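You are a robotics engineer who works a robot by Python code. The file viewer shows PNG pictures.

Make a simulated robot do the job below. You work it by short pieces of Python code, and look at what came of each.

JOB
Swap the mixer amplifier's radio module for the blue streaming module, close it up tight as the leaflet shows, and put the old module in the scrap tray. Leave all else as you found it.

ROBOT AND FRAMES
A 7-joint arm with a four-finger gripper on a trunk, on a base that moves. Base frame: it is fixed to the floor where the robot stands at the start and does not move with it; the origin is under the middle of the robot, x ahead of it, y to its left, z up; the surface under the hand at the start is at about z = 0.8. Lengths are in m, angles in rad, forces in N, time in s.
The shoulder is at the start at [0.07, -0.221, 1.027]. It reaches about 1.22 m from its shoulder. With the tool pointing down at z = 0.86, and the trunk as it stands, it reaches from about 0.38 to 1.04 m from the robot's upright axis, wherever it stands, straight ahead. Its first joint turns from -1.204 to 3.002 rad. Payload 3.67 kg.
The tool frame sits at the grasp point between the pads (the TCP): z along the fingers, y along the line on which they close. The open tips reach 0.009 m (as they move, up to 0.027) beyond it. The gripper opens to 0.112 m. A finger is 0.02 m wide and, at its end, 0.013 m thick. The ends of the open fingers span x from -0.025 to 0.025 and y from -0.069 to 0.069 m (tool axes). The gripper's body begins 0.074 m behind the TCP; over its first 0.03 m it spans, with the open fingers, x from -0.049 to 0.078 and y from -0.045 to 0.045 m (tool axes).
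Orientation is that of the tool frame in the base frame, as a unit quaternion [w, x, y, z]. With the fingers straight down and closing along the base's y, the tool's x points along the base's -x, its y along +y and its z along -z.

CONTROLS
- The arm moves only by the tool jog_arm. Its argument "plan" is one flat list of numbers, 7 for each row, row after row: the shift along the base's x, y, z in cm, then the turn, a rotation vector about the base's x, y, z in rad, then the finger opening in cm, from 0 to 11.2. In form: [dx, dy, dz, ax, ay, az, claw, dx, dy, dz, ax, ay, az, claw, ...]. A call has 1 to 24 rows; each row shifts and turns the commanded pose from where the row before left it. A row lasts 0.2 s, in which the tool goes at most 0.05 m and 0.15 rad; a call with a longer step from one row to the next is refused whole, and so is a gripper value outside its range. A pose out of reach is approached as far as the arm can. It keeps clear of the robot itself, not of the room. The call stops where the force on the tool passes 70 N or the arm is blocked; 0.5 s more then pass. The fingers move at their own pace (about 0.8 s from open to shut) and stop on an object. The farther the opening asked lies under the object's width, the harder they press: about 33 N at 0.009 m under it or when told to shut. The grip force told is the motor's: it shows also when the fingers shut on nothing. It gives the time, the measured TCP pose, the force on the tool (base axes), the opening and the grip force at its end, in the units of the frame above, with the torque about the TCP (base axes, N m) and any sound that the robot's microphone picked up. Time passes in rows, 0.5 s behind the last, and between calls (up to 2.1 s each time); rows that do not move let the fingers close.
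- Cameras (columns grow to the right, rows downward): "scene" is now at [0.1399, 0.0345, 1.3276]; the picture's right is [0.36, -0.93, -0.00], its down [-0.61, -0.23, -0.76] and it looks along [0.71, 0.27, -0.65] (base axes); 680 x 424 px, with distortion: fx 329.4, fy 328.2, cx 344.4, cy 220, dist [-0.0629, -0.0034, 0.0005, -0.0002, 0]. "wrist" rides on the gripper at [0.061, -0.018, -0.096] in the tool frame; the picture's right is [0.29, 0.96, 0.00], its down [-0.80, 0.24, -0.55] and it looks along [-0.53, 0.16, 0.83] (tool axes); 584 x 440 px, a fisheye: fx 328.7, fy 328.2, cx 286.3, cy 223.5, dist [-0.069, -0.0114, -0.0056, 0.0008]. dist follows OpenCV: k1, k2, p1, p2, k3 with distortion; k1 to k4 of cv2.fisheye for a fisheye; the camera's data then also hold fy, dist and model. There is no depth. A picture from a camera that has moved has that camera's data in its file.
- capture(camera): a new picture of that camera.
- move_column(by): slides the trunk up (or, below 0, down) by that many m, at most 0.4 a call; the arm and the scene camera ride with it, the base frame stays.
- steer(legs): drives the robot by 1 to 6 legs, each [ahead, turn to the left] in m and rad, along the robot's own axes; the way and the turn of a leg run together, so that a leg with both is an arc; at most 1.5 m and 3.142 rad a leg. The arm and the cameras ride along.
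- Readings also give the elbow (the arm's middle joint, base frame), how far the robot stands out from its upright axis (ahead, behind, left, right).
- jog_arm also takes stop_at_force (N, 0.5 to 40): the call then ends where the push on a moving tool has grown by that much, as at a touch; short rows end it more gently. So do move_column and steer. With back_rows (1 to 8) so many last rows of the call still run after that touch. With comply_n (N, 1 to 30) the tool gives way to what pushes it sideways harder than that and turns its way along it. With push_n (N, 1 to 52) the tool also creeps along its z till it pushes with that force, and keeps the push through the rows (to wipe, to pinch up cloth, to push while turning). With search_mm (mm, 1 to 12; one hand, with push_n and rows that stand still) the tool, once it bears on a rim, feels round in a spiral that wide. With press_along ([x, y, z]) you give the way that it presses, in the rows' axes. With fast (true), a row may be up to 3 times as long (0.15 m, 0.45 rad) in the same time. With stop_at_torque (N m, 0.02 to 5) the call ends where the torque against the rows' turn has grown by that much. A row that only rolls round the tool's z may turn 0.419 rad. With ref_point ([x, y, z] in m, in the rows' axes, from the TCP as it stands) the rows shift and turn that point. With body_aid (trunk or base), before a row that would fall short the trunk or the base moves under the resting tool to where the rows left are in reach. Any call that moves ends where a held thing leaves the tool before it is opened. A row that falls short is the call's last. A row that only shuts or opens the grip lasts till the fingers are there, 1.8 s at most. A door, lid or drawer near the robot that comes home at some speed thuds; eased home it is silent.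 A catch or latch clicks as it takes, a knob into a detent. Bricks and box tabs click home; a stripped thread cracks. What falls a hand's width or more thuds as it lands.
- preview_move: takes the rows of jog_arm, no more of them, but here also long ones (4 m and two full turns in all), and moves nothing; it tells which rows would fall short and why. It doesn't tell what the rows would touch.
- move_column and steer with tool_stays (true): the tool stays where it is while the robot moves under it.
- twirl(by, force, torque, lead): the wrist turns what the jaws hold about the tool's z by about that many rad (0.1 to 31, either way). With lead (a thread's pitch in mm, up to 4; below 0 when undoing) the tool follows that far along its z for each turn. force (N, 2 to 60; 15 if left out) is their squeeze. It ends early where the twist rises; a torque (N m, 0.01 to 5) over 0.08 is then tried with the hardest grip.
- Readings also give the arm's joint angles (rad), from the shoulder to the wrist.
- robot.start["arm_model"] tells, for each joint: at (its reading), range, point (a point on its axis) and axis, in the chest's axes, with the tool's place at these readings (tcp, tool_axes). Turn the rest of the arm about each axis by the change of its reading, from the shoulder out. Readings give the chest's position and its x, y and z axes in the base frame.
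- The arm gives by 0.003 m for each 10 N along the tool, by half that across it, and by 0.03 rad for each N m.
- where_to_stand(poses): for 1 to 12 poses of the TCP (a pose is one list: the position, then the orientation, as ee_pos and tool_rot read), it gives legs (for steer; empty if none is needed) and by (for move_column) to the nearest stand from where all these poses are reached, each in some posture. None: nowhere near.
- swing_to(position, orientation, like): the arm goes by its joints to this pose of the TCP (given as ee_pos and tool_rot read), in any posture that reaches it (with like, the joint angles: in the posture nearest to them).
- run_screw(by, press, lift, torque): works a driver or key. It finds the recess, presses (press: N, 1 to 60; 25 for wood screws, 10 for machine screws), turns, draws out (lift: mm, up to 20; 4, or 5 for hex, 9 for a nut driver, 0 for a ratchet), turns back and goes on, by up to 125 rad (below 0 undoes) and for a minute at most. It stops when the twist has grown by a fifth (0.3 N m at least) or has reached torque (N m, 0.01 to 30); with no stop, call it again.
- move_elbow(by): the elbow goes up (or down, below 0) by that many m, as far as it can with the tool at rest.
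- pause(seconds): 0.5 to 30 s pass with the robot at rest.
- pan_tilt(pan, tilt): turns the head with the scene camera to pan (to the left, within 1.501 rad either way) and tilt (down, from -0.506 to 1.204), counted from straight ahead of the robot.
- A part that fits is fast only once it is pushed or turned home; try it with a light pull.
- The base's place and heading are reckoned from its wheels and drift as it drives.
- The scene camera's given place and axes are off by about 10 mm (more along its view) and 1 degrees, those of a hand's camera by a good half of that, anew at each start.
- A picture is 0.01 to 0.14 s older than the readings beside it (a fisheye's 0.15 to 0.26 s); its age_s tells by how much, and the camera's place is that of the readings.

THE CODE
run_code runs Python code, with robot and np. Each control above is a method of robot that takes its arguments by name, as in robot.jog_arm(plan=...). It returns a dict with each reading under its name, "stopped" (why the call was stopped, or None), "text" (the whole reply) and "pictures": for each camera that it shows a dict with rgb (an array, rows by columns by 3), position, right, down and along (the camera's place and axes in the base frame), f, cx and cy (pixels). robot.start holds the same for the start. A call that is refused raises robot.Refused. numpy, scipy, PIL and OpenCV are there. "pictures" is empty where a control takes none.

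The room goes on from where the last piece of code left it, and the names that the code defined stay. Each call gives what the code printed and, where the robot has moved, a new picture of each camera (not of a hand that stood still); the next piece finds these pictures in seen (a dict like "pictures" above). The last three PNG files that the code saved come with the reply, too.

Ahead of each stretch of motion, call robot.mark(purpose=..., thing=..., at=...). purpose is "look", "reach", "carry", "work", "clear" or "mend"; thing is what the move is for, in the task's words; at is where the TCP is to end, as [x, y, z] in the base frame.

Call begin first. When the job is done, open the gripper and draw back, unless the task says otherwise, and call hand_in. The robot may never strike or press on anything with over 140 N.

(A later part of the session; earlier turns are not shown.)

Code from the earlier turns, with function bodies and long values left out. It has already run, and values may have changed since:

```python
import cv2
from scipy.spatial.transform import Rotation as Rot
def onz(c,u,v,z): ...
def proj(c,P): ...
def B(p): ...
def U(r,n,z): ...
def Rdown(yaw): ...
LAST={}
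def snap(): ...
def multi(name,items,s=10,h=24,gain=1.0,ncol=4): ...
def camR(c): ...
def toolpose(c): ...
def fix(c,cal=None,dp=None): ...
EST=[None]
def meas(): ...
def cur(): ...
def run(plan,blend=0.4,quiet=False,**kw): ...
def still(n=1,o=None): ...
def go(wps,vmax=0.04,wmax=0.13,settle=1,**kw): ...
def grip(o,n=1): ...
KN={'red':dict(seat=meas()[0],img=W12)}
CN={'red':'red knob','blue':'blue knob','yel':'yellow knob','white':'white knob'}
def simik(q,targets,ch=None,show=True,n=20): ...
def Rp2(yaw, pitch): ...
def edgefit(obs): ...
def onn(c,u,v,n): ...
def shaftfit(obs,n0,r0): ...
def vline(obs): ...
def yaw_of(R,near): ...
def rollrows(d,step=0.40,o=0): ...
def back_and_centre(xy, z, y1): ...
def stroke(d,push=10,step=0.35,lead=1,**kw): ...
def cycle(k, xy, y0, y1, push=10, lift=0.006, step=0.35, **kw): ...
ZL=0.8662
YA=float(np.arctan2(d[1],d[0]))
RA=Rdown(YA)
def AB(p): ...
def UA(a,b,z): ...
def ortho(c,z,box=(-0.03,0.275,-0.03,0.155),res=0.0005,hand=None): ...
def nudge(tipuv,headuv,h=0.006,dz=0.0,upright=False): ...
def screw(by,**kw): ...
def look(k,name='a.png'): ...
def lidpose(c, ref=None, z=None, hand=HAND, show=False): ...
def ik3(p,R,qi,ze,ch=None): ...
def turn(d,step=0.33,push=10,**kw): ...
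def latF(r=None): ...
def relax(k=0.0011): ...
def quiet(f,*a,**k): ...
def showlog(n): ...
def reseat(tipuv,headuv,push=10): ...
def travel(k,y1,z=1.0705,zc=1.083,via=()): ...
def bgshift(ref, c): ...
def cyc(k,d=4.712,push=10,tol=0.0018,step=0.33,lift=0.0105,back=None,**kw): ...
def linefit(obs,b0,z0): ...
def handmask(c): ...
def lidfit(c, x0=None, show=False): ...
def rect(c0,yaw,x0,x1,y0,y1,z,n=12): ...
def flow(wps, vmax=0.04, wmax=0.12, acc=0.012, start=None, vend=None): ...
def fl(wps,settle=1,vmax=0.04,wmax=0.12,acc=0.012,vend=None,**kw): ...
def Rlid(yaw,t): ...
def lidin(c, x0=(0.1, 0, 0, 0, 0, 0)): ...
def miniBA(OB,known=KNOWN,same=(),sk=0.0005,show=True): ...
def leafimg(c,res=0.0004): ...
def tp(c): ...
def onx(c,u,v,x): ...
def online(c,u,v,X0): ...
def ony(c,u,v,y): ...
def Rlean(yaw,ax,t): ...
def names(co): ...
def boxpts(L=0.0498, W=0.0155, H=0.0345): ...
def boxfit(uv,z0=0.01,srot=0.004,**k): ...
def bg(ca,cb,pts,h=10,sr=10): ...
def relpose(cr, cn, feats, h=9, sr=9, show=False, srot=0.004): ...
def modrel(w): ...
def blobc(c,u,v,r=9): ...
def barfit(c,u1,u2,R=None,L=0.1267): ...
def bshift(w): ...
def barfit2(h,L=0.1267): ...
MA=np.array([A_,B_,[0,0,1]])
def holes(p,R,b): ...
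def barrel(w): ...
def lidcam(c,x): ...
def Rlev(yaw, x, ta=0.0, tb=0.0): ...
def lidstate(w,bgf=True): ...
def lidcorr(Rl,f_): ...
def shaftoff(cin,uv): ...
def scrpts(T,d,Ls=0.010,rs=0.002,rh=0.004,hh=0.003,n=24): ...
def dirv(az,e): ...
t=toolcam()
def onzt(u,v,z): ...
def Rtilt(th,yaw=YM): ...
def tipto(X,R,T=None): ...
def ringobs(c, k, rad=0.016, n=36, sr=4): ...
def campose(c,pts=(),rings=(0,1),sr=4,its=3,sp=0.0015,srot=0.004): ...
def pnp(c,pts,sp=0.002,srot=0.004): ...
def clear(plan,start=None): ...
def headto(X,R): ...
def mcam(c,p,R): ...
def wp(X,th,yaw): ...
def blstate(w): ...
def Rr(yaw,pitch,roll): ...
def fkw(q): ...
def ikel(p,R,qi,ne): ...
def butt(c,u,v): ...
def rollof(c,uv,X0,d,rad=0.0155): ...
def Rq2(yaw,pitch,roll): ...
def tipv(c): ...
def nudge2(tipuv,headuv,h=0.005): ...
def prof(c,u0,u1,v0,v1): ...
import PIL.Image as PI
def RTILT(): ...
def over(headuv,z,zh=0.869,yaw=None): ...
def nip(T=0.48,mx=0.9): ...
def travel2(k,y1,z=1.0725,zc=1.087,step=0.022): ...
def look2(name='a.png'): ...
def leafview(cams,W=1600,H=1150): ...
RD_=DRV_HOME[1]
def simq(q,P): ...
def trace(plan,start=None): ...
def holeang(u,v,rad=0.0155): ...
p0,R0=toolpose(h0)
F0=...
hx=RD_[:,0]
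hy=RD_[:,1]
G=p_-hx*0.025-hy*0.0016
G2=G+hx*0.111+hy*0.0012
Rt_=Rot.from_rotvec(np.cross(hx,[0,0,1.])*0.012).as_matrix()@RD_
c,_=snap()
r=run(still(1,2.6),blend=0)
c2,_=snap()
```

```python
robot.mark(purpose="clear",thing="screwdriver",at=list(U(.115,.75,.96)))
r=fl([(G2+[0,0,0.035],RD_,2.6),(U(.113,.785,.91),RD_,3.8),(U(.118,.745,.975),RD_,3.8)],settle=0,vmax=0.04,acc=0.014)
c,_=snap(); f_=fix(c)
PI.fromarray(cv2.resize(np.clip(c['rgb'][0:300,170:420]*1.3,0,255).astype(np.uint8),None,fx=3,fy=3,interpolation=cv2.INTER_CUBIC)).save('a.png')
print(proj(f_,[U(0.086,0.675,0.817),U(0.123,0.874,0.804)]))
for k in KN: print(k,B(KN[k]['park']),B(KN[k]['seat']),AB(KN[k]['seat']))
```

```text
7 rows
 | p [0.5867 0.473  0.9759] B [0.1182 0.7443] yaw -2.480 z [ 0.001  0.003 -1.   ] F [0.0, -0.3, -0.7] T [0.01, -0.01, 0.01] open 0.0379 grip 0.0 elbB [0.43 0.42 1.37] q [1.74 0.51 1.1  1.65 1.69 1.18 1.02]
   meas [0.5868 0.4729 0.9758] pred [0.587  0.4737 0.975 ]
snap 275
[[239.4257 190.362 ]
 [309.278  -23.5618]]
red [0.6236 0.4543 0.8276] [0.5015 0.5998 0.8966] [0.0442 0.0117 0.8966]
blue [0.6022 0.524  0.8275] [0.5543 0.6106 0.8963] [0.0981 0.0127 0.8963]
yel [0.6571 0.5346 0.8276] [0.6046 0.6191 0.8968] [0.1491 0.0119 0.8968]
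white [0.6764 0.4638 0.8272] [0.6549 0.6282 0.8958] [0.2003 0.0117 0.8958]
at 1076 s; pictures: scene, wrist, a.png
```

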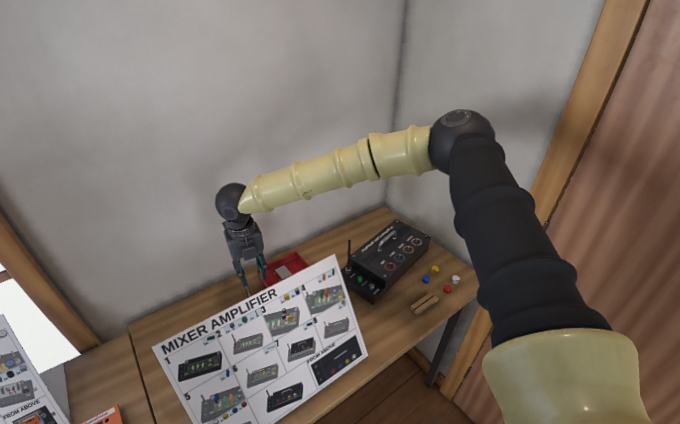

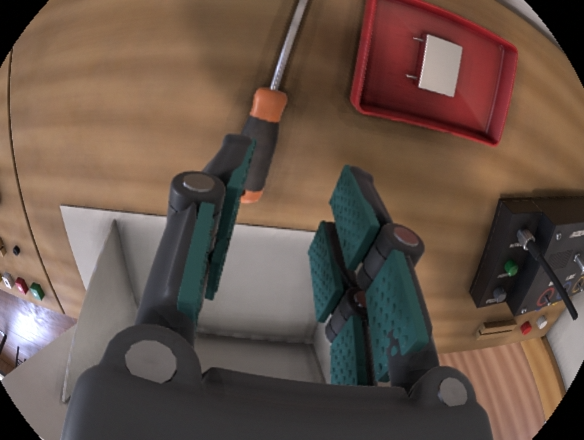

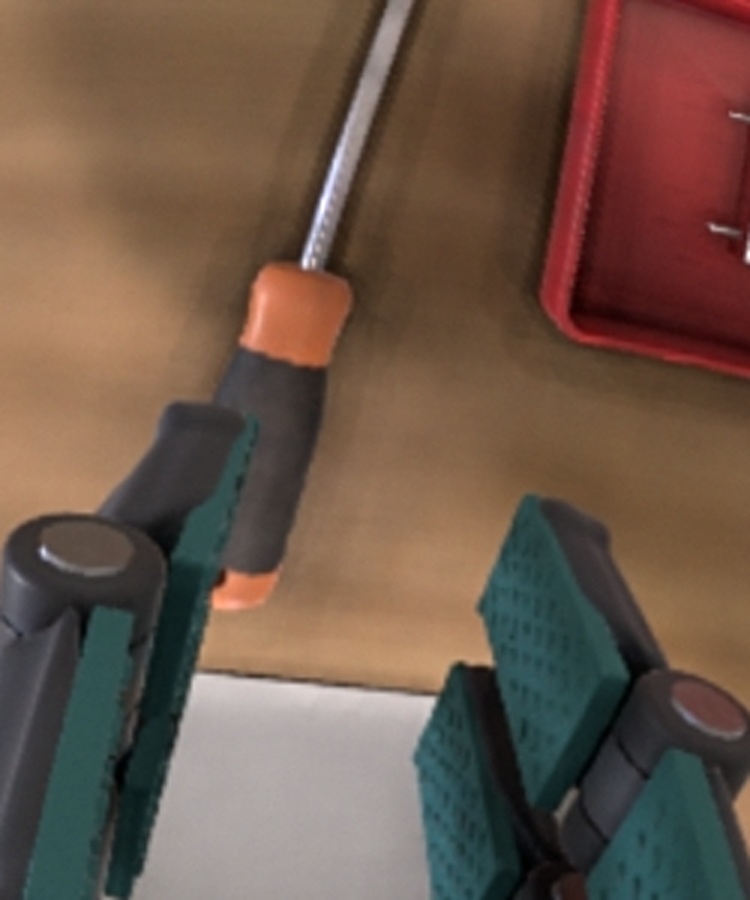

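```python
for nm,uv,z in (('shaft0',(273.5,89),0.8115),('shaft1',(303,2),0.806),('butt R',(262,191),0.817),('hole R edge',(244.5,192),0.832)): print(nm,B(onz(f_,*uv,z)).round(4))
for k in F0: print('was',k,B(p0+R0@F0[k]).round(4))
def Rk(y): return Rdown(y)
pk=KN['red']['park']
P4=[(U(.2,.72,1.1),Rk(-2.3),3.8),(U(.34,.64,1.13),Rk(-1.85),3.8),(U(.52,.51,1.03),Rk(-1.0),3.8),(pk+[0,0,0.09]+(U(0,0,0)-U(.012,-.008,0)),Rk(YA-0.03),3.8),(pk+[0,0,0.045],RA,3.8)]
plan=flow(P4,vmax=0.047,wmax=0.14,acc=0.015); T_=trace(plan); print(len(plan),clear(plan))
q3=simik(LAST['joint angles'],T_[1::3]+T_[-1:]+[(pk,RA),(KN['red']['seat'],RA),(KN['white']['park'],RA),(KN['white']['seat'],RA)])
pv=robot.preview_move(plan=[float(x) for row in plan for x in row]); print(pv['text'])
```

```text
shaft0 [0.1068 0.7687 0.8115]
shaft1 [0.1209 0.8479 0.806 ]
butt R [0.1063 0.6765 0.817 ]
hole R edge [0.0918 0.6821 0.832 ]
was shaft0 [0.1053 0.7721 0.8115]
was shaft1 [0.1134 0.8192 0.8085]
was bandL [0.0731 0.6887 0.817 ]
was bandR [0.1046 0.6837 0.817 ]
was hole [0.0855 0.6887 0.832 ]
20 {'ant': 0.118, 'shaft': 0.125, 'handle': 0.171, 'FLscrew': 0.135}
[1.78 0.55 1.12 1.67 1.72 1.22 0.95] elb [0.44 0.41 1.4 ] maxr 0.44 fore 0.191 hand 0.149 lim 0.79 j6 1.18
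[1.89 0.72 1.15 1.74 1.78 1.33 0.64] elb [0.5  0.34 1.43] maxr 0.50 fore 0.222 hand 0.119 lim 0.67 j6 1.22
[1.95 0.96 1.14 1.84 1.75 1.41 0.15] elb [0.57 0.23 1.42] maxr 0.57 fore 0.289 hand 0.080 lim 0.60 j6 1.34
[ 1.95  1.16  1.11  1.89  1.68  1.42 -0.38] elb [0.6  0.14 1.39] maxr 0.60 fore 0.294 hand 0.085 lim 0.58 j6 1.41
[ 1.91  1.33  1.06  1.89  1.59  1.38 -0.93] elb [0.62 0.06 1.35] maxr 0.62 fore 0.300 hand 0.149 lim 0.58 j6 1.38
[ 1.82  1.41  1.    1.79  1.54  1.25 -1.48] elb [0.62 0.02 1.33] maxr 0.62 fore 0.313 hand 0.233 lim 0.62 j6 1.25
[ 1.73  1.39  0.94  1.7   1.53  1.1  -1.68] elb [0.62 0.03 1.31] maxr 0.62 fore 0.356 hand 0.318 lim 0.73 j6 1.10
[ 1.73  1.39  0.94  1.7   1.53  1.1  -1.68] elb [0.62 0.03 1.31] maxr 0.62 fore 0.372 hand 0.346 lim 0.81 j6 1.10
[ 1.66  1.35  0.92  1.66  1.54  1.   -1.67] elb [0.62 0.05 1.31] maxr 0.62 fore 0.364 hand 0.346 lim 0.81 j6 1.00
[ 1.71  1.09  0.98  1.65  1.6   1.1  -1.45] elb [0.6  0.18 1.33] maxr 0.62 fore 0.230 hand 0.223 lim 0.84 j6 1.01
[ 1.64  1.32  0.93  1.52  1.62  1.   -1.81] elb [0.62 0.06 1.31] maxr 0.62 fore 0.230 hand 0.224 lim 0.86 j6 1.00
[ 1.65  1.06  1.01  1.28  1.77  1.12 -1.82] elb [0.59 0.2  1.32] maxr 0.62 fore 0.378 hand 0.378 lim 0.89 j6 1.01
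every row is in reach
at 1076 s; pictures: scene, wrist
```

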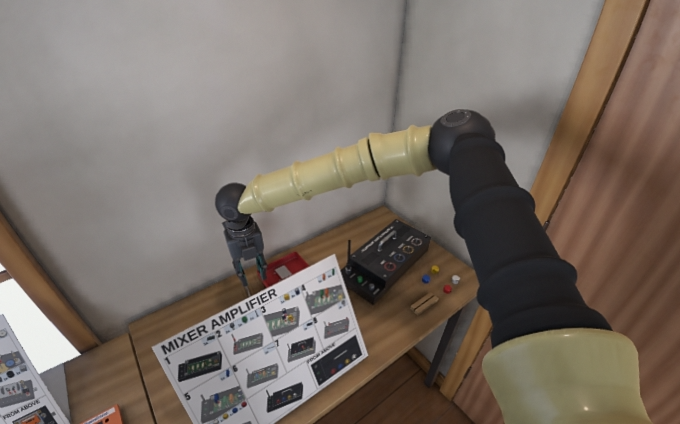

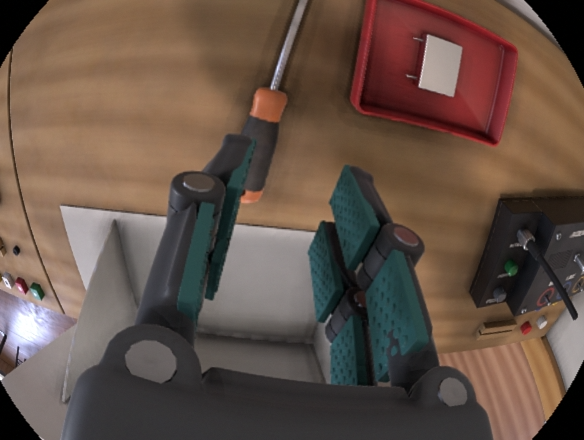

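```python
robot.mark(purpose="reach",thing=CN['red'],at=list(pk+[0,0,0.002]))
r=run(plan+still(1,3.8)); c,_=snap()
PI.fromarray(np.hstack([KN['red']['parkimg']['rgb'],c['rgb']])).save('a.png')
PI.fromarray(np.hstack([KN['red']['img0']['rgb'],KN['red']['img']['rgb']])).save('b.png')
```

```text
| p [ 0.7665 -0.0811  0.8724] B [0.6231 0.4537] yaw -0.551 z [-0.001 -0.002 -1.   ] F [-0.1, -0.6, 0.0] T [0.01, 0.02, 0.0] open 0.0379 grip 0.1 elbB [0.62 0.03 1.32] q [ 1.75  1.39  0.92  1.71  1.53  1.1  -1.66]
   meas [ 0.7667 -0.0818  0.8727] pred [ 0.7672 -0.081   0.8726]
snap 276
Traceback (most recent call last):
  File "code279", line 5, in <module>
    PI.fromarray(np.hstack([KN['red']['img0']['rgb'],KN['red']['img']['rgb']])).save('b.png')
                            ~~~~~~~~~^^^^^^^^
KeyError: 'img0'
at 1081 s; pictures: scene, wrist, a.png
```

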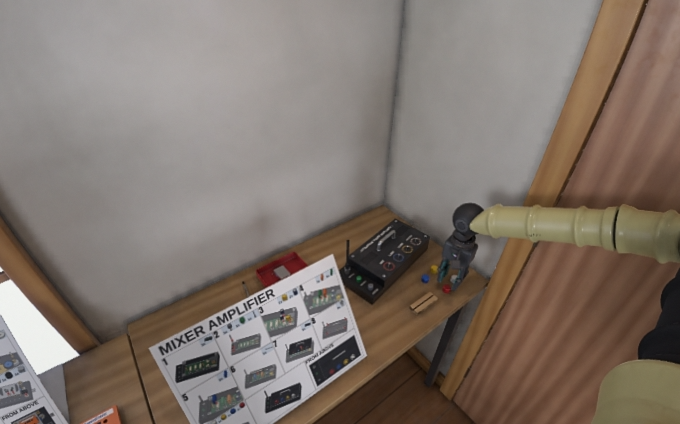

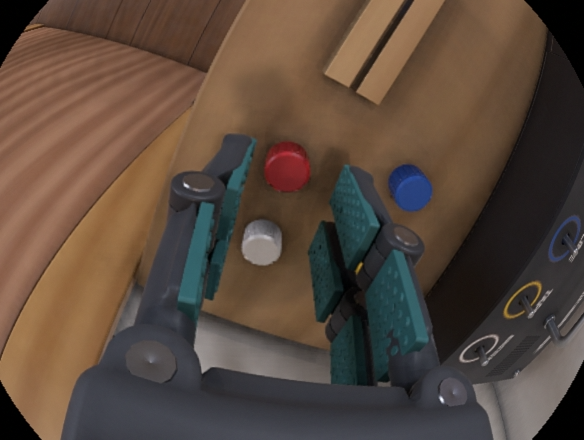

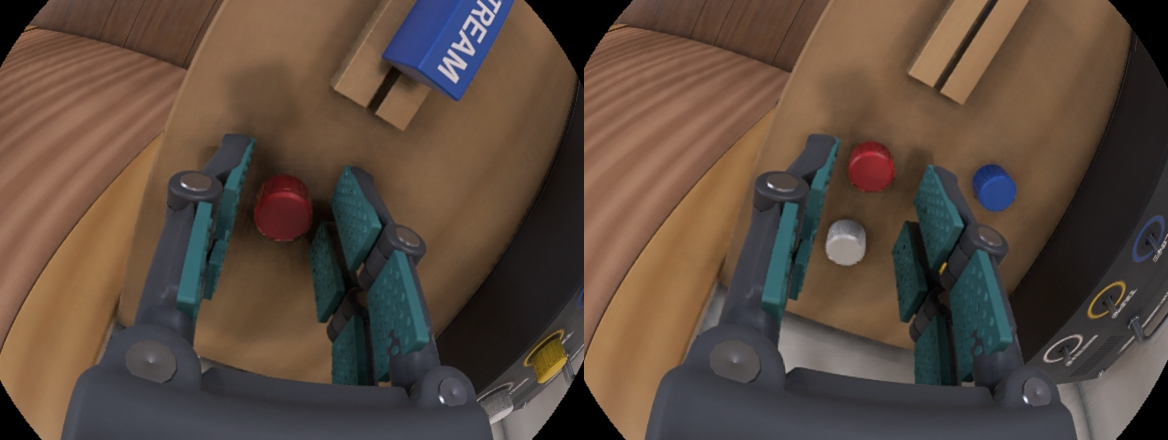

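```python
def kblob(c,k,uv):
    im=c['rgb'].astype(int); R_,G_,B_c=im[...,0],im[...,1],im[...,2]
    m={'red':(R_>1.9*G_+8)&(R_>40),'blue':(B_c>1.35*R_+8)&(B_c>1.2*G_),'yel':(G_>2.3*B_c+10)&(G_>0.72*R_),'white':(B_c>0.8*R_)&(R_>85)}[k]
    m=cv2.morphologyEx(m.astype(np.uint8),cv2.MORPH_OPEN,np.ones((3,3),np.uint8)); nl,lab,st_,cen=cv2.connectedComponentsWithStats(m)
    i=1+np.argmin([np.linalg.norm(cen[j]-uv)+(1e3 if st_[j,4]<150 else 0) for j in range(1,nl)])
    ct=max(cv2.findContours((lab==i).astype(np.uint8),0,1)[0],key=len); M_=cv2.moments(cv2.convexHull(ct))
    return np.array([M_['m10']/M_['m00'],M_['m01']/M_['m00']]),np.sqrt(M_['m00']/np.pi)
def kpos(c,k,X,z=0.809):
    f_=fix(c); uv,rad=kblob(c,k,proj(f_,[[*X[:2],z]])[0]); return onz(f_,*uv,z),uv,rad
for k in KN:
    a_=kpos(KN[k]['parkimg'],k,KN[k]['park']); print(k,'park img',a_,KN[k]['park'], toolpose(KN[k]['parkimg'])[0])
for k in ('red','blue','white'): print(k,kpos(c,k,KN[k]['park']))
PI.fromarray(np.vstack([np.hstack([KN[k]['img']['rgb'] for k in ('red','blue')]),np.hstack([KN[k]['img']['rgb'] for k in ('yel','white')])])).save('b.png')
```

```text
red park img (array([ 0.7668, -0.081 ,  0.809 ]), array([282.7138, 207.7823]), np.float64(30.919957036726544)) [ 0.7672 -0.081   0.8276] [ 0.7674 -0.0804  0.8284]
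blue park img (array([ 0.7977, -0.013 ,  0.809 ]), array([285.6853, 208.1252]), np.float64(30.1643632396967)) [ 0.7981 -0.0149  0.8275] [ 0.7989 -0.014   0.8264]
yel park img (array([ 0.8451, -0.0432,  0.809 ]), array([285.7082, 207.65  ]), np.float64(28.618374117879117)) [ 0.846  -0.0439  0.8276] [ 0.8454 -0.0439  0.8284]
white park img (array([ 0.815 , -0.1105,  0.809 ]), array([282.5403, 215.4854]), np.float64(26.9278651349615)) [ 0.8128 -0.1094  0.8272] [ 0.8118 -0.1088  0.8284]
red (array([ 0.7677, -0.0817,  0.809 ]), array([286.7884, 166.921 ]), np.float64(24.191170408826835))
blue (array([ 0.7975, -0.014 ,  0.809 ]), array([409.7317, 187.5658]), np.float64(21.513311565429245))
white (array([ 0.8138, -0.1106,  0.809 ]), array([261.1271, 243.0682]), np.float64(20.91310076522677))
at 1081 s; pictures: b.png
```

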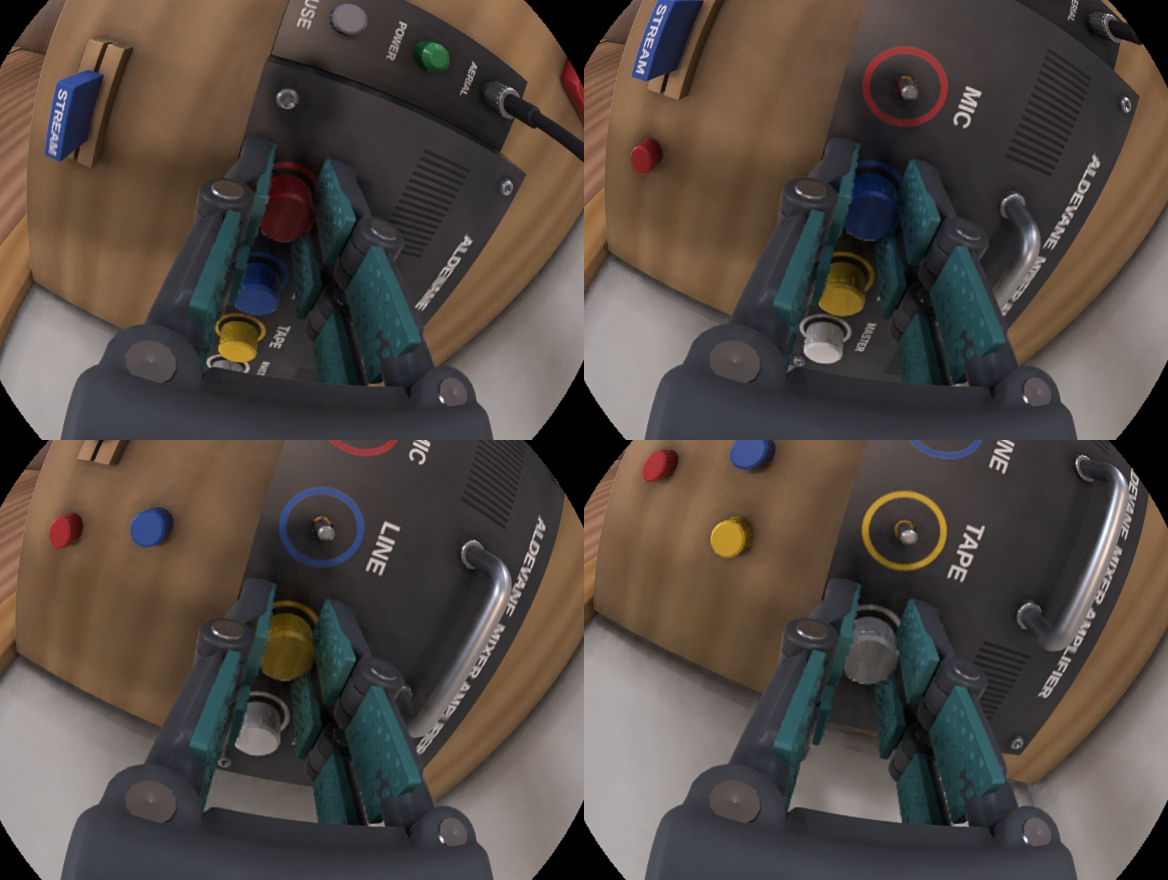

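```python
KG={}
def knob_take(k,xy=None,dz=0.002):
    pk=KN[k]['park'].copy(); pk[2]=0.8276+dz
    if xy is not None: pk[:2]=xy
    robot.mark(purpose="reach",thing=CN[k],at=list(pk))
    r=fl([(pk+[0,0,0.015],RA,3.8),(pk,RA,3.8)],settle=1,vmax=0.02,acc=0.007)
    r=grip(1.0); c_,_=snap(); KG[k]=dict(p=meas()[0],img=c_)
    return 0.019<r['opening']<0.024
def knob_over(k,off=(0,0),z=0.918):
    s_=KN[k]['seat'].copy(); s_[:2]+=off; p_=cur()[0]
    robot.mark(purpose="carry",thing=CN[k],at=list(s_))
    d=s_[:2]-p_[:2]; d/=np.linalg.norm(d)
    W=[([*p_[:2],p_[2]+0.04],RA,1.0),([*(p_[:2]+d*0.018),0.915],RA,1.0),([*(s_[:2]-d*0.03),0.934],RA,1.0),([*s_[:2],z],RA,1.0)]
    r=fl(W,settle=2,vmax=0.035,acc=0.011); c_,_=snap(); KG[k]['over']=c_; return c_
if knob_take('red',(0.7673,-0.0812)):
    c=knob_over('red')
    PI.fromarray(np.hstack([KN['red']['img']['rgb'],c['rgb']])).save('a.png')
```

```text
5 rows
 | p [ 0.767  -0.0799  0.8303] B [0.6227 0.4549] yaw -0.551 z [-0.001 -0.002 -1.   ] F [0.0, 0.0, 0.4] T [0.0, 0.0, -0.01] open 0.0379 grip 0.1 elbB [0.62 0.05 1.31] q [ 1.7   1.34  0.88  1.66  1.54  1.   -1.66]
   meas [ 0.7665 -0.0798  0.8302] pred [ 0.7673 -0.0812  0.8296]
 | p [ 0.7667 -0.0808  0.8291] B [0.623  0.4541] yaw -0.551 z [-0.001 -0.002 -1.   ] F [-0.9, -0.4, 0.4] T [-0.05, 0.02, -0.02] open 0.0214 grip 32.6 elbB [0.62 0.05 1.31] q [ 1.69  1.34  0.88  1.66  1.54  1.   -1.67]
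    ['mean force: [0.08, 0.0, 0.13]']
   meas [ 0.7672 -0.0809  0.8294] pred [ 0.767  -0.0807  0.8298]
snap 277
10 rows
 | p [0.7735 0.1087 0.9172] B [0.501  0.5992] yaw -0.551 z [-0.001 -0.002 -1.   ] F [0.0, 0.1, 0.7] T [0.01, -0.03, 0.02] open 0.0214 grip 32.8 elbB [0.6  0.17 1.34] q [ 1.74  1.1   1.    1.67  1.6   1.14 -1.44]
    ['mean force: [0.1, 0.5, -0.24]']
   meas [0.774  0.1093 0.9174] pred [0.7742 0.1088 0.918 ]
snap 278
at 1086 s; pictures: scene, wrist, a.png
```

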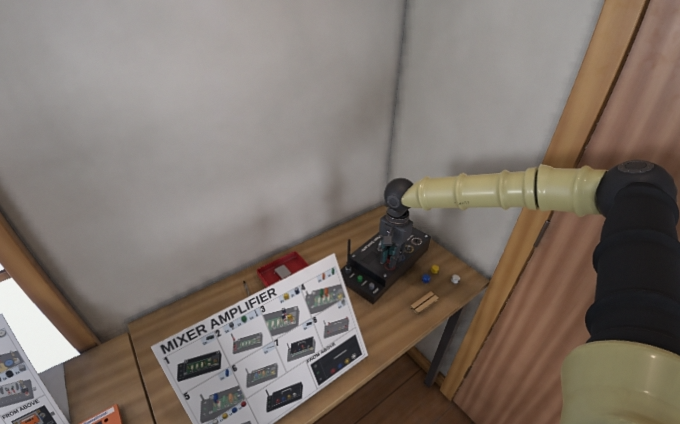

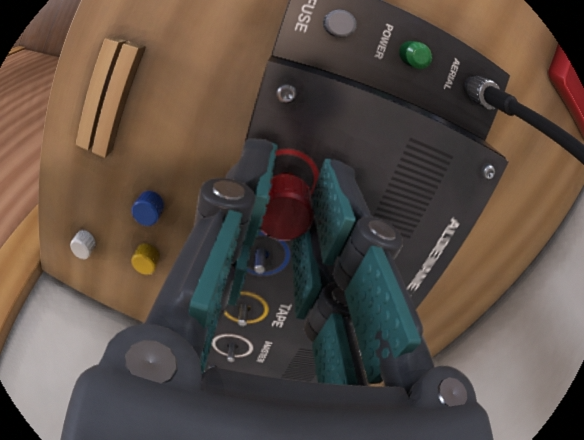

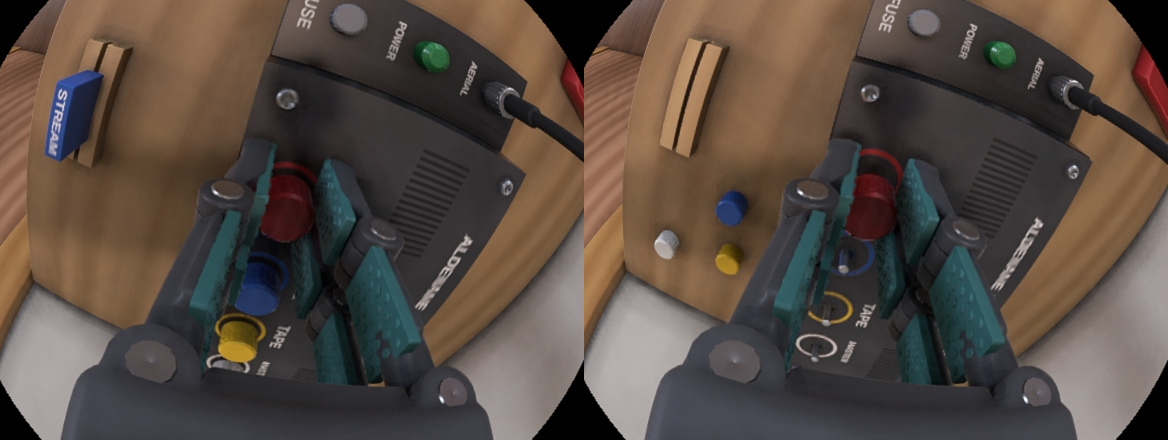

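```python
def tool_of(cam):
    R_=camR(cam)@camR(t).T; return cam['position']-R_@t['position'],R_
def knob_align(k,c_,feats):
    cr=fix(KN[k]['img']); cn=relpose(cr,fix(c_),feats,h=9,sr=9,show=True)
    pr,Rr_=tool_of(cr); pn_,Rn_=tool_of(cn)
    u0,r0=kblob(KN[k]['img'],k,(286,208)); u1,r1=kblob(c_,k,(286,208))
    dz=KG[k]['p'][2]-KN[k]['park'][2]
    x0=onzt(*u0,0.0186); x1=onzt(*u1,0.0186+dz)
    kr=pr+Rr_@x0; kn=pn_+Rn_@x1
    print('ref knob',AB(kr).round(4),'now',AB(kn).round(4),'in hand',x0.round(4),x1.round(4),u0.round(1),u1.round(1),'dz %.4f'%dz)
    print('rel tool',(MA@(pn_-pr)*1000).round(1),'rot',(MA@Rot.from_matrix(Rn_@Rr_.T).as_rotvec()).round(4),'by readings',(MA@(cur()[0]-KN[k]['seat'])*1000).round(1))
    return (kr-kn)[:2]
FK={'red':[(272,60,ZL),(287,99,ZL+.002),(427,155,ZL),(466,168,ZL),(418,250,ZL),(462,246,ZL),(445,275,ZL),(427,300,ZL),(283,338,ZL),(506,187,ZL+.002),(520,172,ZL)]}
d=knob_align('red',c,FK['red']); print(d*1000)
```

```text
relpose 11 rms 0.44 [-0.   0.   0.3  0.5 -0.1 -0.4 -0.1 -0.7 -0.5 -0.3  0.3 -0.5  0.  -0.1 -0.   0.1 -0.2  0.6  0.9  1.1 -0.   0.4]
ref knob [0.0425 0.0124 0.8777] now [0.0412 0.0122 0.8957] in hand [0.0009 0.0003 0.0186] [0.0005 0.0006 0.0204] [285.6 208.1] [285.9 206.8] dz 0.0018
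rel tool [-1.7 -0.4 19.8] rot [-0.0015 -0.0038 -0.0069] by readings [-0.2  0.1 21.2]
[ 1.191  -0.5063]
at 1086 s; pictures: none, as the robot has not moved
```

```python
p_,R_=cur(); T0_=np.array([p_[0]+0.9*d[0],p_[1]+0.9*d[1],0.9135])
robot.mark(purpose="work",thing=CN['red'],at=[*T0_[:2],0.8984])
r=go([(T0_,RA,1.0,0.003),([*T0_[:2],0.897],RA,1.0,0.0025)],settle=1,stop_at_force=7)
c,_=snap(); print(r['text'])
```

```text
| p [0.7755 0.1096 0.8975] B [0.5019 0.6012] yaw -0.551 z [-0.001 -0.002 -1.   ] F [1.7, -0.8, 0.2] T [0.04, -0.07, -0.01] open 0.0214 grip 33.0 elbB [0.6  0.18 1.33] q [ 1.71  1.09  0.99  1.66  1.6   1.11 -1.45]
    ['heard: snap']
   meas [0.7747 0.1095 0.8974] pred [0.7752 0.1085 0.897 ]
snap 279
clock: 1088.1
ee_pos: [0.7755, 0.1096, 0.8975]
tool_rot: [0.0, 0.272, 0.962, -0.001]
wrist_force: [1.7, -0.8, 0.2]
torque: [0.04, -0.07, -0.01]
opening: 0.0214
grasp_force: 33.0
joint angles: [1.712, 1.091, 0.986, 1.656, 1.599, 1.11, -1.447]
elbow: [0.5638, -0.2661, 1.3287]
joints allow a turn about the tool's z of: [4.363, -1.396]
trunk travel left (down, up): [-0.766, 0.074]
robot x, y, heading: [-0.0951, 0.0893, 0.606]
stands out: [0.791, 0.28, 0.3, 0.76]
chest position: [-0.0945, 0.091, 1.3155]
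chest axes: [[0.8234, 0.5675, -0.0004], [-0.5675, 0.8234, 0.0009], [0.0009, -0.0005, 1.0]]
head pan, tilt: [-0.421, 0.679]
heard: snap
at 1088 s; pictures: scene, wrist
```

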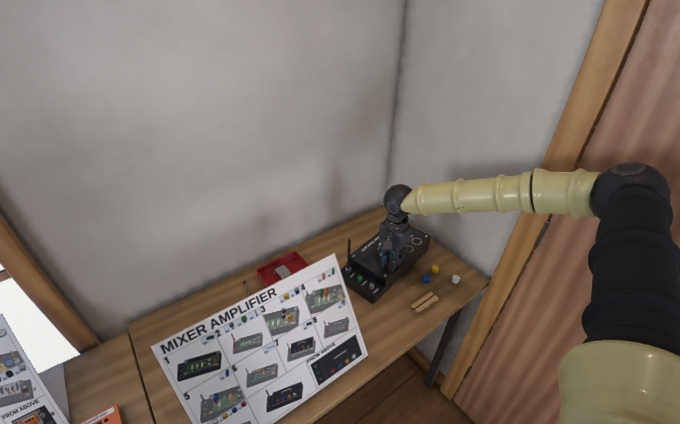

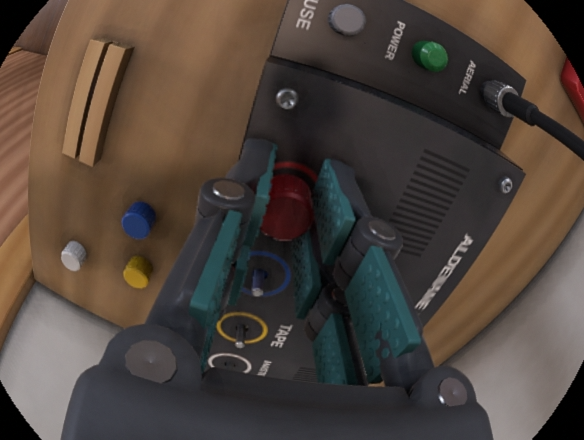

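```python
def knob_check(k):
    r=quiet(run,[[0,0,-0.25,0,0,0,1.0]]+still(2,1.0),stop_at_force=14); z1=cur()[0][2]; print('press',r['ee_pos'],r.get('mean force'),r['stopped'],[l for l in r['text'].split('\n') if 'heard' in l])
    f1=r.get('mean force',r['wrist_force'])[2]; up=max(f1,0)/2.0+1.6
    r=quiet(run,[[0,0,up/10,0,0,0,1.0]]+still(2,1.0)); print('pull %.1f mm'%up,r['ee_pos'],r.get('mean force'),r['stopped'],[l for l in r['text'].split('\n') if 'heard' in l])
    EST[0]=None; return r
knob_check('red'); c,_=snap(); knob_align('red',c,FK['red'])
```

```text
press [0.7754, 0.1096, 0.8975] [1.79, -2.47, 7.41] None []
pull 5.3 mm [0.7754, 0.1096, 0.8976] [1.28, 0.38, -3.58] None []
snap 280
relpose 11 rms 0.43 [ 0.2  0.  -0.   0.5 -0.2 -0.5 -0.2 -0.7  0.   0.   0.  -0.3  0.2 -0.3 -0.  -0.  -0.5  0.2  0.8  1.3  0.   0.5]
ref knob [0.0425 0.0124 0.8777] now [0.0431 0.0127 0.8758] in hand [0.0009 0.0003 0.0186] [0.0003 0.0006 0.0204] [285.6 208.1] [285.8 207.2] dz 0.0018
rel tool [-0.1  0.  -0.1] rot [ 0.0014 -0.0027 -0.0045] by readings [0.4 0.5 1.2]
at 1090 s; pictures: scene, wrist
```

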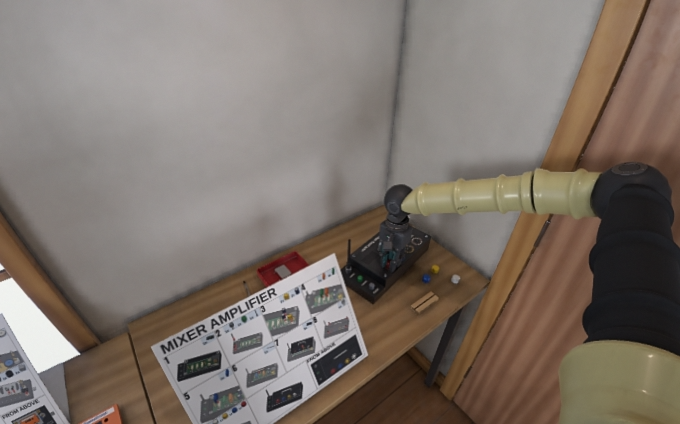

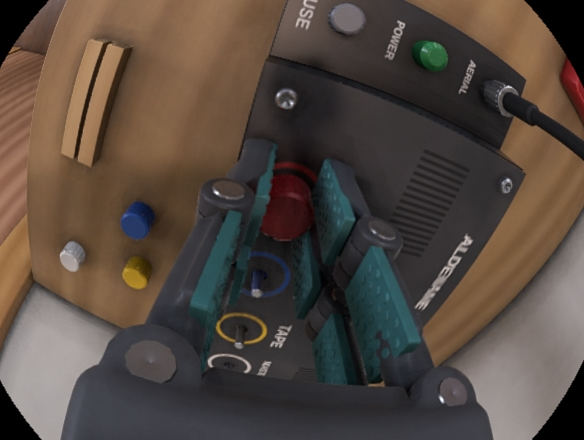

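```python
def knob_next(prev,k,xy):
    p_=cur()[0]
    robot.mark(purpose="clear",thing=CN[prev],at=[*p_[:2],0.925])
    r=quiet(run,still(1,3.8),blend=0); EST[0]=None
    pk=np.array([*xy,0.8276+0.002]); d=pk[:2]-p_[:2]; d/=np.linalg.norm(d)
    robot.mark(purpose="reach",thing=CN[k],at=list(pk))
    W=[([*p_[:2],0.921],RA,3.8),([*(p_[:2]+d*0.03),0.935],RA,3.8),([*(pk[:2]-d*0.02),0.91],RA,3.8),(pk+[0,0,0.04],RA,3.8)]
    r=fl(W,settle=0,vmax=0.035,acc=0.011); c_,_=snap()
    X,uv,rad=kpos(c_,k,pk); print('knob at',X,uv,rad); return c_,X
c,X=knob_next('red','blue',(0.7977,-0.0137))
if np.linalg.norm(X[:2]-[0.7977,-0.0137])<0.003 and knob_take('blue',(X[:2]+[0.7977,-0.0137])/2):
    c=knob_over('blue',off=(0.0005,0.0))
    PI.fromarray(np.hstack([KN['blue']['img']['rgb'],c['rgb']])).save('a.png')
    FK['blue']=[(321,48,ZL),(280,86,ZL),(362,88,ZL),(321,125,ZL),(385,98,ZL),(380,120,ZL),(465,52,ZL),(503,70,ZL),(428,160,ZL),(460,172,ZL),(510,165,ZL),(495,200,ZL),(480,230,ZL),(542,104,ZL+.002),(285,338,ZL)]
    d=knob_align('blue',c,FK['blue']); print(d*1000)
```

```text
8 rows
 | p [ 0.7975 -0.0183  0.8712] B [0.604  0.5211] yaw -0.551 z [-0.005 -0.005 -1.   ] F [-0.5, -0.2, 0.3] T [0.0, -0.02, 0.03] open 0.0376 grip 0.0 elbB [0.62 0.1  1.32] q [ 1.72  1.24  0.92  1.62  1.6   1.08 -1.64]
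   meas [ 0.798  -0.0172  0.8714] pred [ 0.7977 -0.0137  0.8696]
snap 281
knob at [ 0.7965 -0.015   0.809 ] [286.0698 163.9664] 22.90706981204665
4 rows
 | p [ 0.7969 -0.0152  0.8304] B [0.6015 0.523 ] yaw -0.551 z [-0.005 -0.005 -1.   ] F [-0.3, 0.2, -0.5] T [0.01, 0.0, -0.04] open 0.0376 grip 0.1 elbB [0.61 0.12 1.31] q [ 1.65  1.21  0.93  1.58  1.6   1.01 -1.64]
   meas [ 0.7972 -0.0147  0.8309] pred [ 0.7971 -0.0143  0.8296]
 | p [ 0.7966 -0.0156  0.8305] B [0.6015 0.5225] yaw -0.551 z [-0.005 -0.005 -1.   ] F [0.1, 0.7, 0.1] T [0.01, 0.01, -0.01] open 0.0212 grip 32.8 elbB [0.61 0.12 1.31] q [ 1.65  1.21  0.93  1.58  1.6   1.01 -1.64]
    ['mean force: [-0.08, 0.43, 0.11]']
   meas [ 0.7968 -0.0151  0.831 ] pred [ 0.7971 -0.0145  0.8301]
snap 282
8 rows
 | p [0.822  0.0819 0.9183] B [0.555  0.6119] yaw -0.553 z [-0.003 -0.003 -1.   ] F [0.6, -0.7, -0.4] T [0.0, -0.03, 0.0] open 0.0212 grip 32.5 elbB [0.6  0.17 1.34] q [ 1.72  1.1   1.    1.55  1.66  1.14 -1.57]
    ['mean force: [-0.01, 0.45, -0.58]']
   meas [0.8216 0.0819 0.919 ] pred [0.8212 0.0814 0.918 ]
snap 283
relpose 12 rms 0.44 [-0.2  0.3  0.1 -0.1  0.  -0.1  0.1 -0.1 -0.2 -0.   0.  -0.1 -0.  -0.1 -0.  -0.  -0.1 -0.  -0.1 -0.   0.7  2.   0.1  0.1]
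ref knob [0.0934 0.0147 0.8774] now [0.0901 0.0138 0.8965] in hand [0.0043 0.002  0.0186] [0.0072 0.0009 0.0221] [291.8 202.4] [291.1 191.9] dz 0.0035
rel tool [-0.4  0.4 22.6] rot [-0.0032  0.0003  0.0078] by readings [ 0.5  0.5 22.1]
[ 3.2936 -0.9794]
at 1097 s; pictures: scene, wrist, a.png
```

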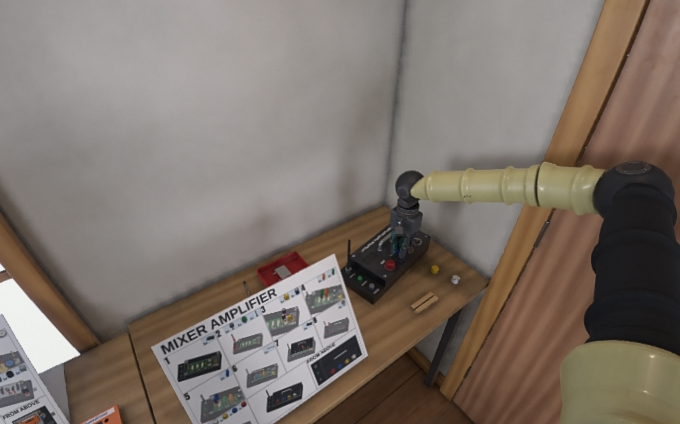

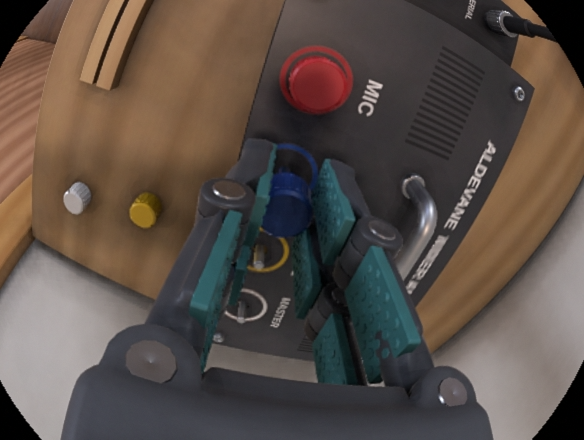

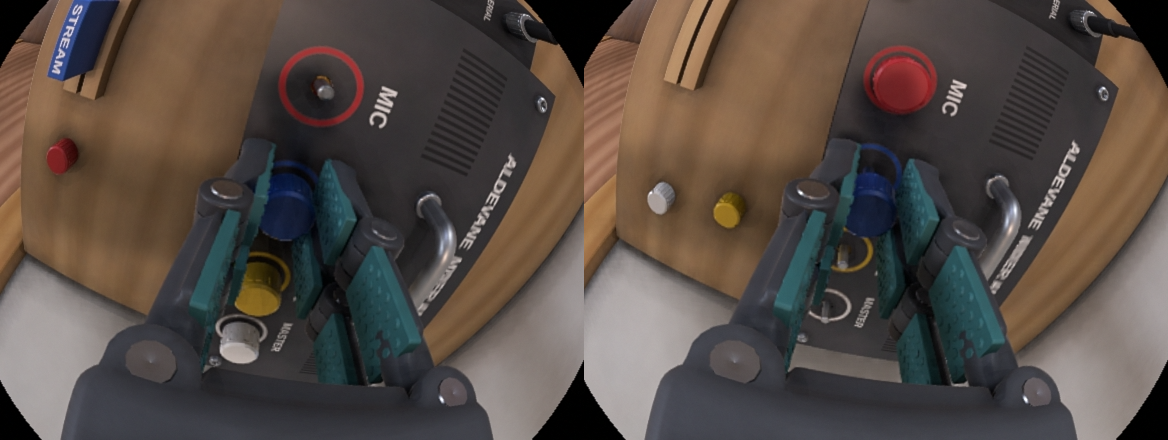

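```python
u1,r1=kblob(KG['blue']['img'],'blue',(286,208)); print(u1,r1,onzt(*u1,0.0186+0.0035), kblob(KG['red']['img'],'red',(286,208)))
multi('a.png',[(KN['blue']['img'],287,205),(KG['blue']['img'],287,205),(c,287,205)],s=5,h=100,gain=2.2,ncol=3)
```

```text
[286.8699 206.825 ] 27.682685039343205 [-0.0004  0.0013  0.0221] (array([286.5808, 207.5276]), np.float64(28.090749506725825))
at 1097 s; pictures: a.png
```

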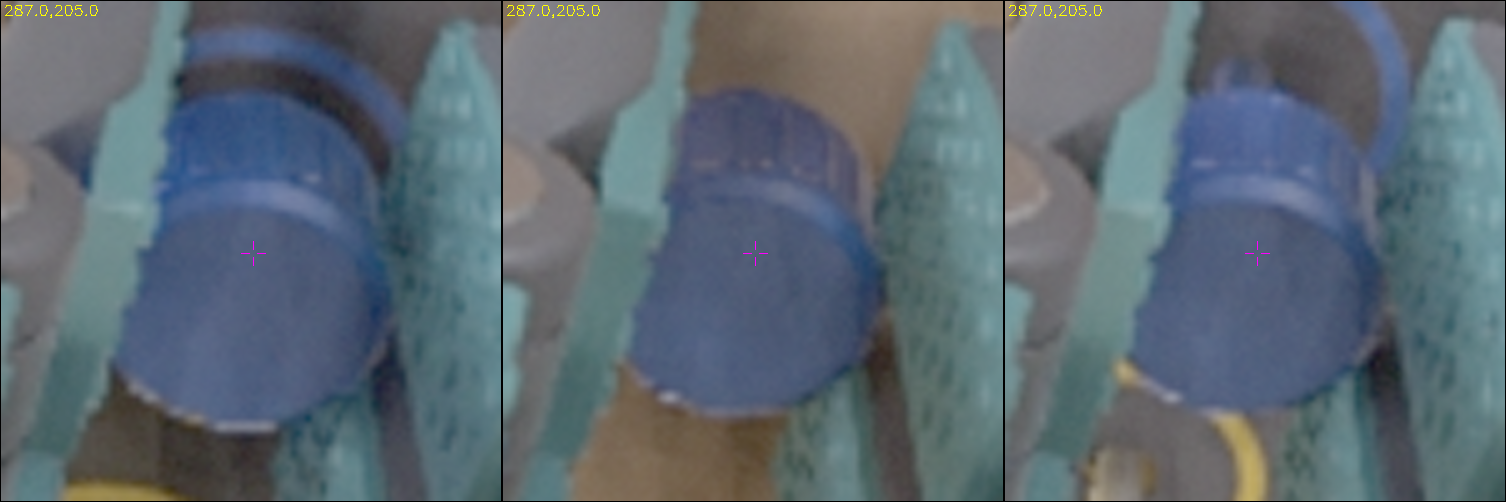

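```python
def knob_on(k,d):
    p_,R_=cur(); T0_=np.array([p_[0]+d[0],p_[1]+d[1],0.9145]); zs=0.8957+KG[k]['p'][2]-0.8276
    robot.mark(purpose="work",thing=CN[k],at=[*T0_[:2],zs])
    r=go([(T0_,RA,1.0,0.004),([*T0_[:2],zs-0.0005],RA,1.0,0.0028)],settle=0,stop_at_force=9)
    if r['stopped']: return False
    knob_check(k); return True
ok=knob_on('blue',(MA.T@np.array([0.0003,-0.0004,0]))[:2])
c,_=snap(); knob_align('blue',c,FK['blue'])
```

```text
| p [0.8199 0.0808 0.9   ] B [0.5542 0.6096] yaw -0.549 z [-0.001 -0.002 -1.   ] F [-1.5, -0.5, 3.2] T [0.03, 0.01, -0.03] open 0.0212 grip 32.6 elbB [0.6  0.18 1.34] q [ 1.7   1.09  0.99  1.54  1.65  1.12 -1.57]
   meas [0.8199 0.0815 0.9008] pred [0.8214 0.0811 0.8986]
press [0.8191, 0.0823, 0.8998] [-4.66, -0.85, 6.84] None ['heard: snap']
pull 5.0 mm [0.8192, 0.0823, 0.8998] [-2.12, 1.49, -2.4] None []
snap 284
relpose 12 rms 0.45 [-0.1  0.4 -0.  -0.1  0.2 -0.1 -0.   0.   0.   0.  -0.  -0.2 -0.3 -0.2 -0.   0.  -0.  -0.2 -0.   0.   0.5  2.   0.   0.3]
ref knob [0.0934 0.0147 0.8774] now [0.0926 0.0149 0.8778] in hand [0.0043 0.002  0.0186] [0.0034 0.0029 0.0221] [291.8 202.4] [292.9 200.5] dz 0.0035
rel tool [-1.7 -0.4  3.9] rot [-0.0075 -0.0007  0.0091] by readings [-1.7 -0.6  3.8]
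at 1100 s; pictures: scene, wrist
```

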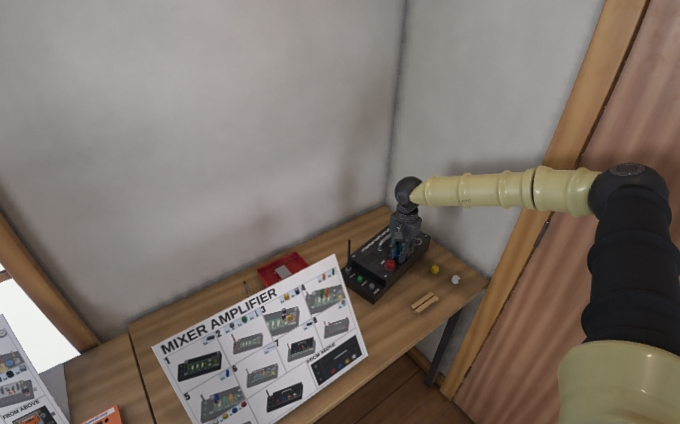

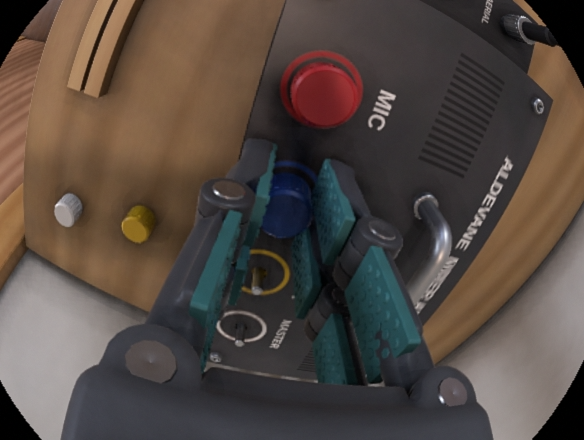

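```python
c,X=knob_next('blue','yel',(0.8453,-0.0436))
if np.linalg.norm(X[:2]-[0.8453,-0.0436])<0.003 and knob_take('yel',(X[:2]+[0.8453,-0.0436])/2,dz=0.0015):
    c=knob_over('yel',off=(MA.T@np.array([-0.0007,0.0002,0]))[:2])
    FK['yel']=[(321,48,ZL),(283,86,ZL),(362,88,ZL),(321,125,ZL),(390,92,ZL),(384,110,ZL),(378,128,ZL),(470,112,ZL+.002),(545,85,ZL),(535,125,ZL),(518,165,ZL),(495,205,ZL),(462,52,ZL),(495,60,ZL),(420,18,ZL),(224,322,ZL+.002)]
    d=knob_align('yel',c,FK['yel']); print(d*1000, AB(cur()[0]), kblob(KG['yel']['img'],'yel',(286,208)))
    multi('a.png',[(KN['yel']['img'],287,205),(KG['yel']['img'],287,205),(c,287,205)],s=5,h=100,gain=1.8,ncol=3)
```

```text
8 rows
 | p [ 0.8462 -0.0437  0.8696] B [0.6572 0.5349] yaw -0.543 z [-0.005 -0.005 -1.   ] F [0.6, -0.8, -0.5] T [0.01, 0.03, 0.02] open 0.0377 grip 0.2 elbB [0.61 0.11 1.32] q [ 1.66  1.22  0.98  1.47  1.66  1.08 -1.78]
   meas [ 0.8459 -0.0431  0.8701] pred [ 0.8453 -0.0436  0.8696]
snap 285
knob at [ 0.8457 -0.0431  0.809 ] [284.2574 168.8563] 23.675804306710585
4 rows
 | p [ 0.8453 -0.0435  0.8286] B [0.6563 0.5344] yaw -0.551 z [ 0.001 -0.002 -1.   ] F [0.7, 0.0, 1.0] T [0.0, 0.01, 0.0] open 0.0377 grip 0.0 elbB [0.61 0.13 1.3 ] q [ 1.61  1.19  0.96  1.44  1.67  1.   -1.77]
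   meas [ 0.8451 -0.0436  0.8289] pred [ 0.8455 -0.0434  0.8291]
 | p [ 0.8483 -0.0436  0.8298] B [0.6586 0.5364] yaw -0.551 z [ 0.001 -0.002 -1.   ] F [-0.6, 0.4, 1.2] T [-0.02, 0.01, -0.03] open 0.0214 grip 33.0 elbB [0.61 0.13 1.3 ] q [ 1.61  1.19  0.97  1.43  1.67  1.01 -1.78]
    ['mean force: [-0.29, -0.12, 0.02]']
   meas [ 0.847  -0.0433  0.8292] pred [ 0.8454 -0.0435  0.829 ]
snap 286
8 rows
 | p [0.8639 0.0554 0.9174] B [0.6038 0.6203] yaw -0.551 z [ 0.001 -0.002 -1.   ] F [0.5, 0.0, 0.9] T [-0.01, 0.04, -0.01] open 0.0214 grip 32.3 elbB [0.59 0.18 1.34] q [ 1.71  1.09  1.    1.44  1.7   1.14 -1.69]
    ['mean force: [0.76, 0.12, -0.56]']
   meas [0.8636 0.0556 0.918 ] pred [0.8631 0.0545 0.918 ]
snap 287
relpose 12 rms 0.18 [-0.6  0.2  0.  -0.   0.  -0.1  0.  -0.1  0.2 -0.  -0.   0.1 -0.   0.  -0.   0.  -0.  -0.   0.2  0.  -0.3 -0.2  0.3  0.1]
ref knob [0.1471 0.0132 0.8785] now [0.1461 0.0128 0.8975] in hand [0.0019 0.001  0.0186] [0.0008 0.0009 0.0202] [287.7 206.5] [286.7 206.5] dz 0.0016
rel tool [-2.1 -0.3 20.6] rot [-0.0006 -0.0028  0.0041] by readings [-0.7  0.7 21.2]
[ 1.0461 -0.1751] [0.1483 0.0125 0.918 ] (array([286.6893, 207.0359]), np.float64(27.92310989498117))
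at 1107 s; pictures: scene, wrist, a.png
```

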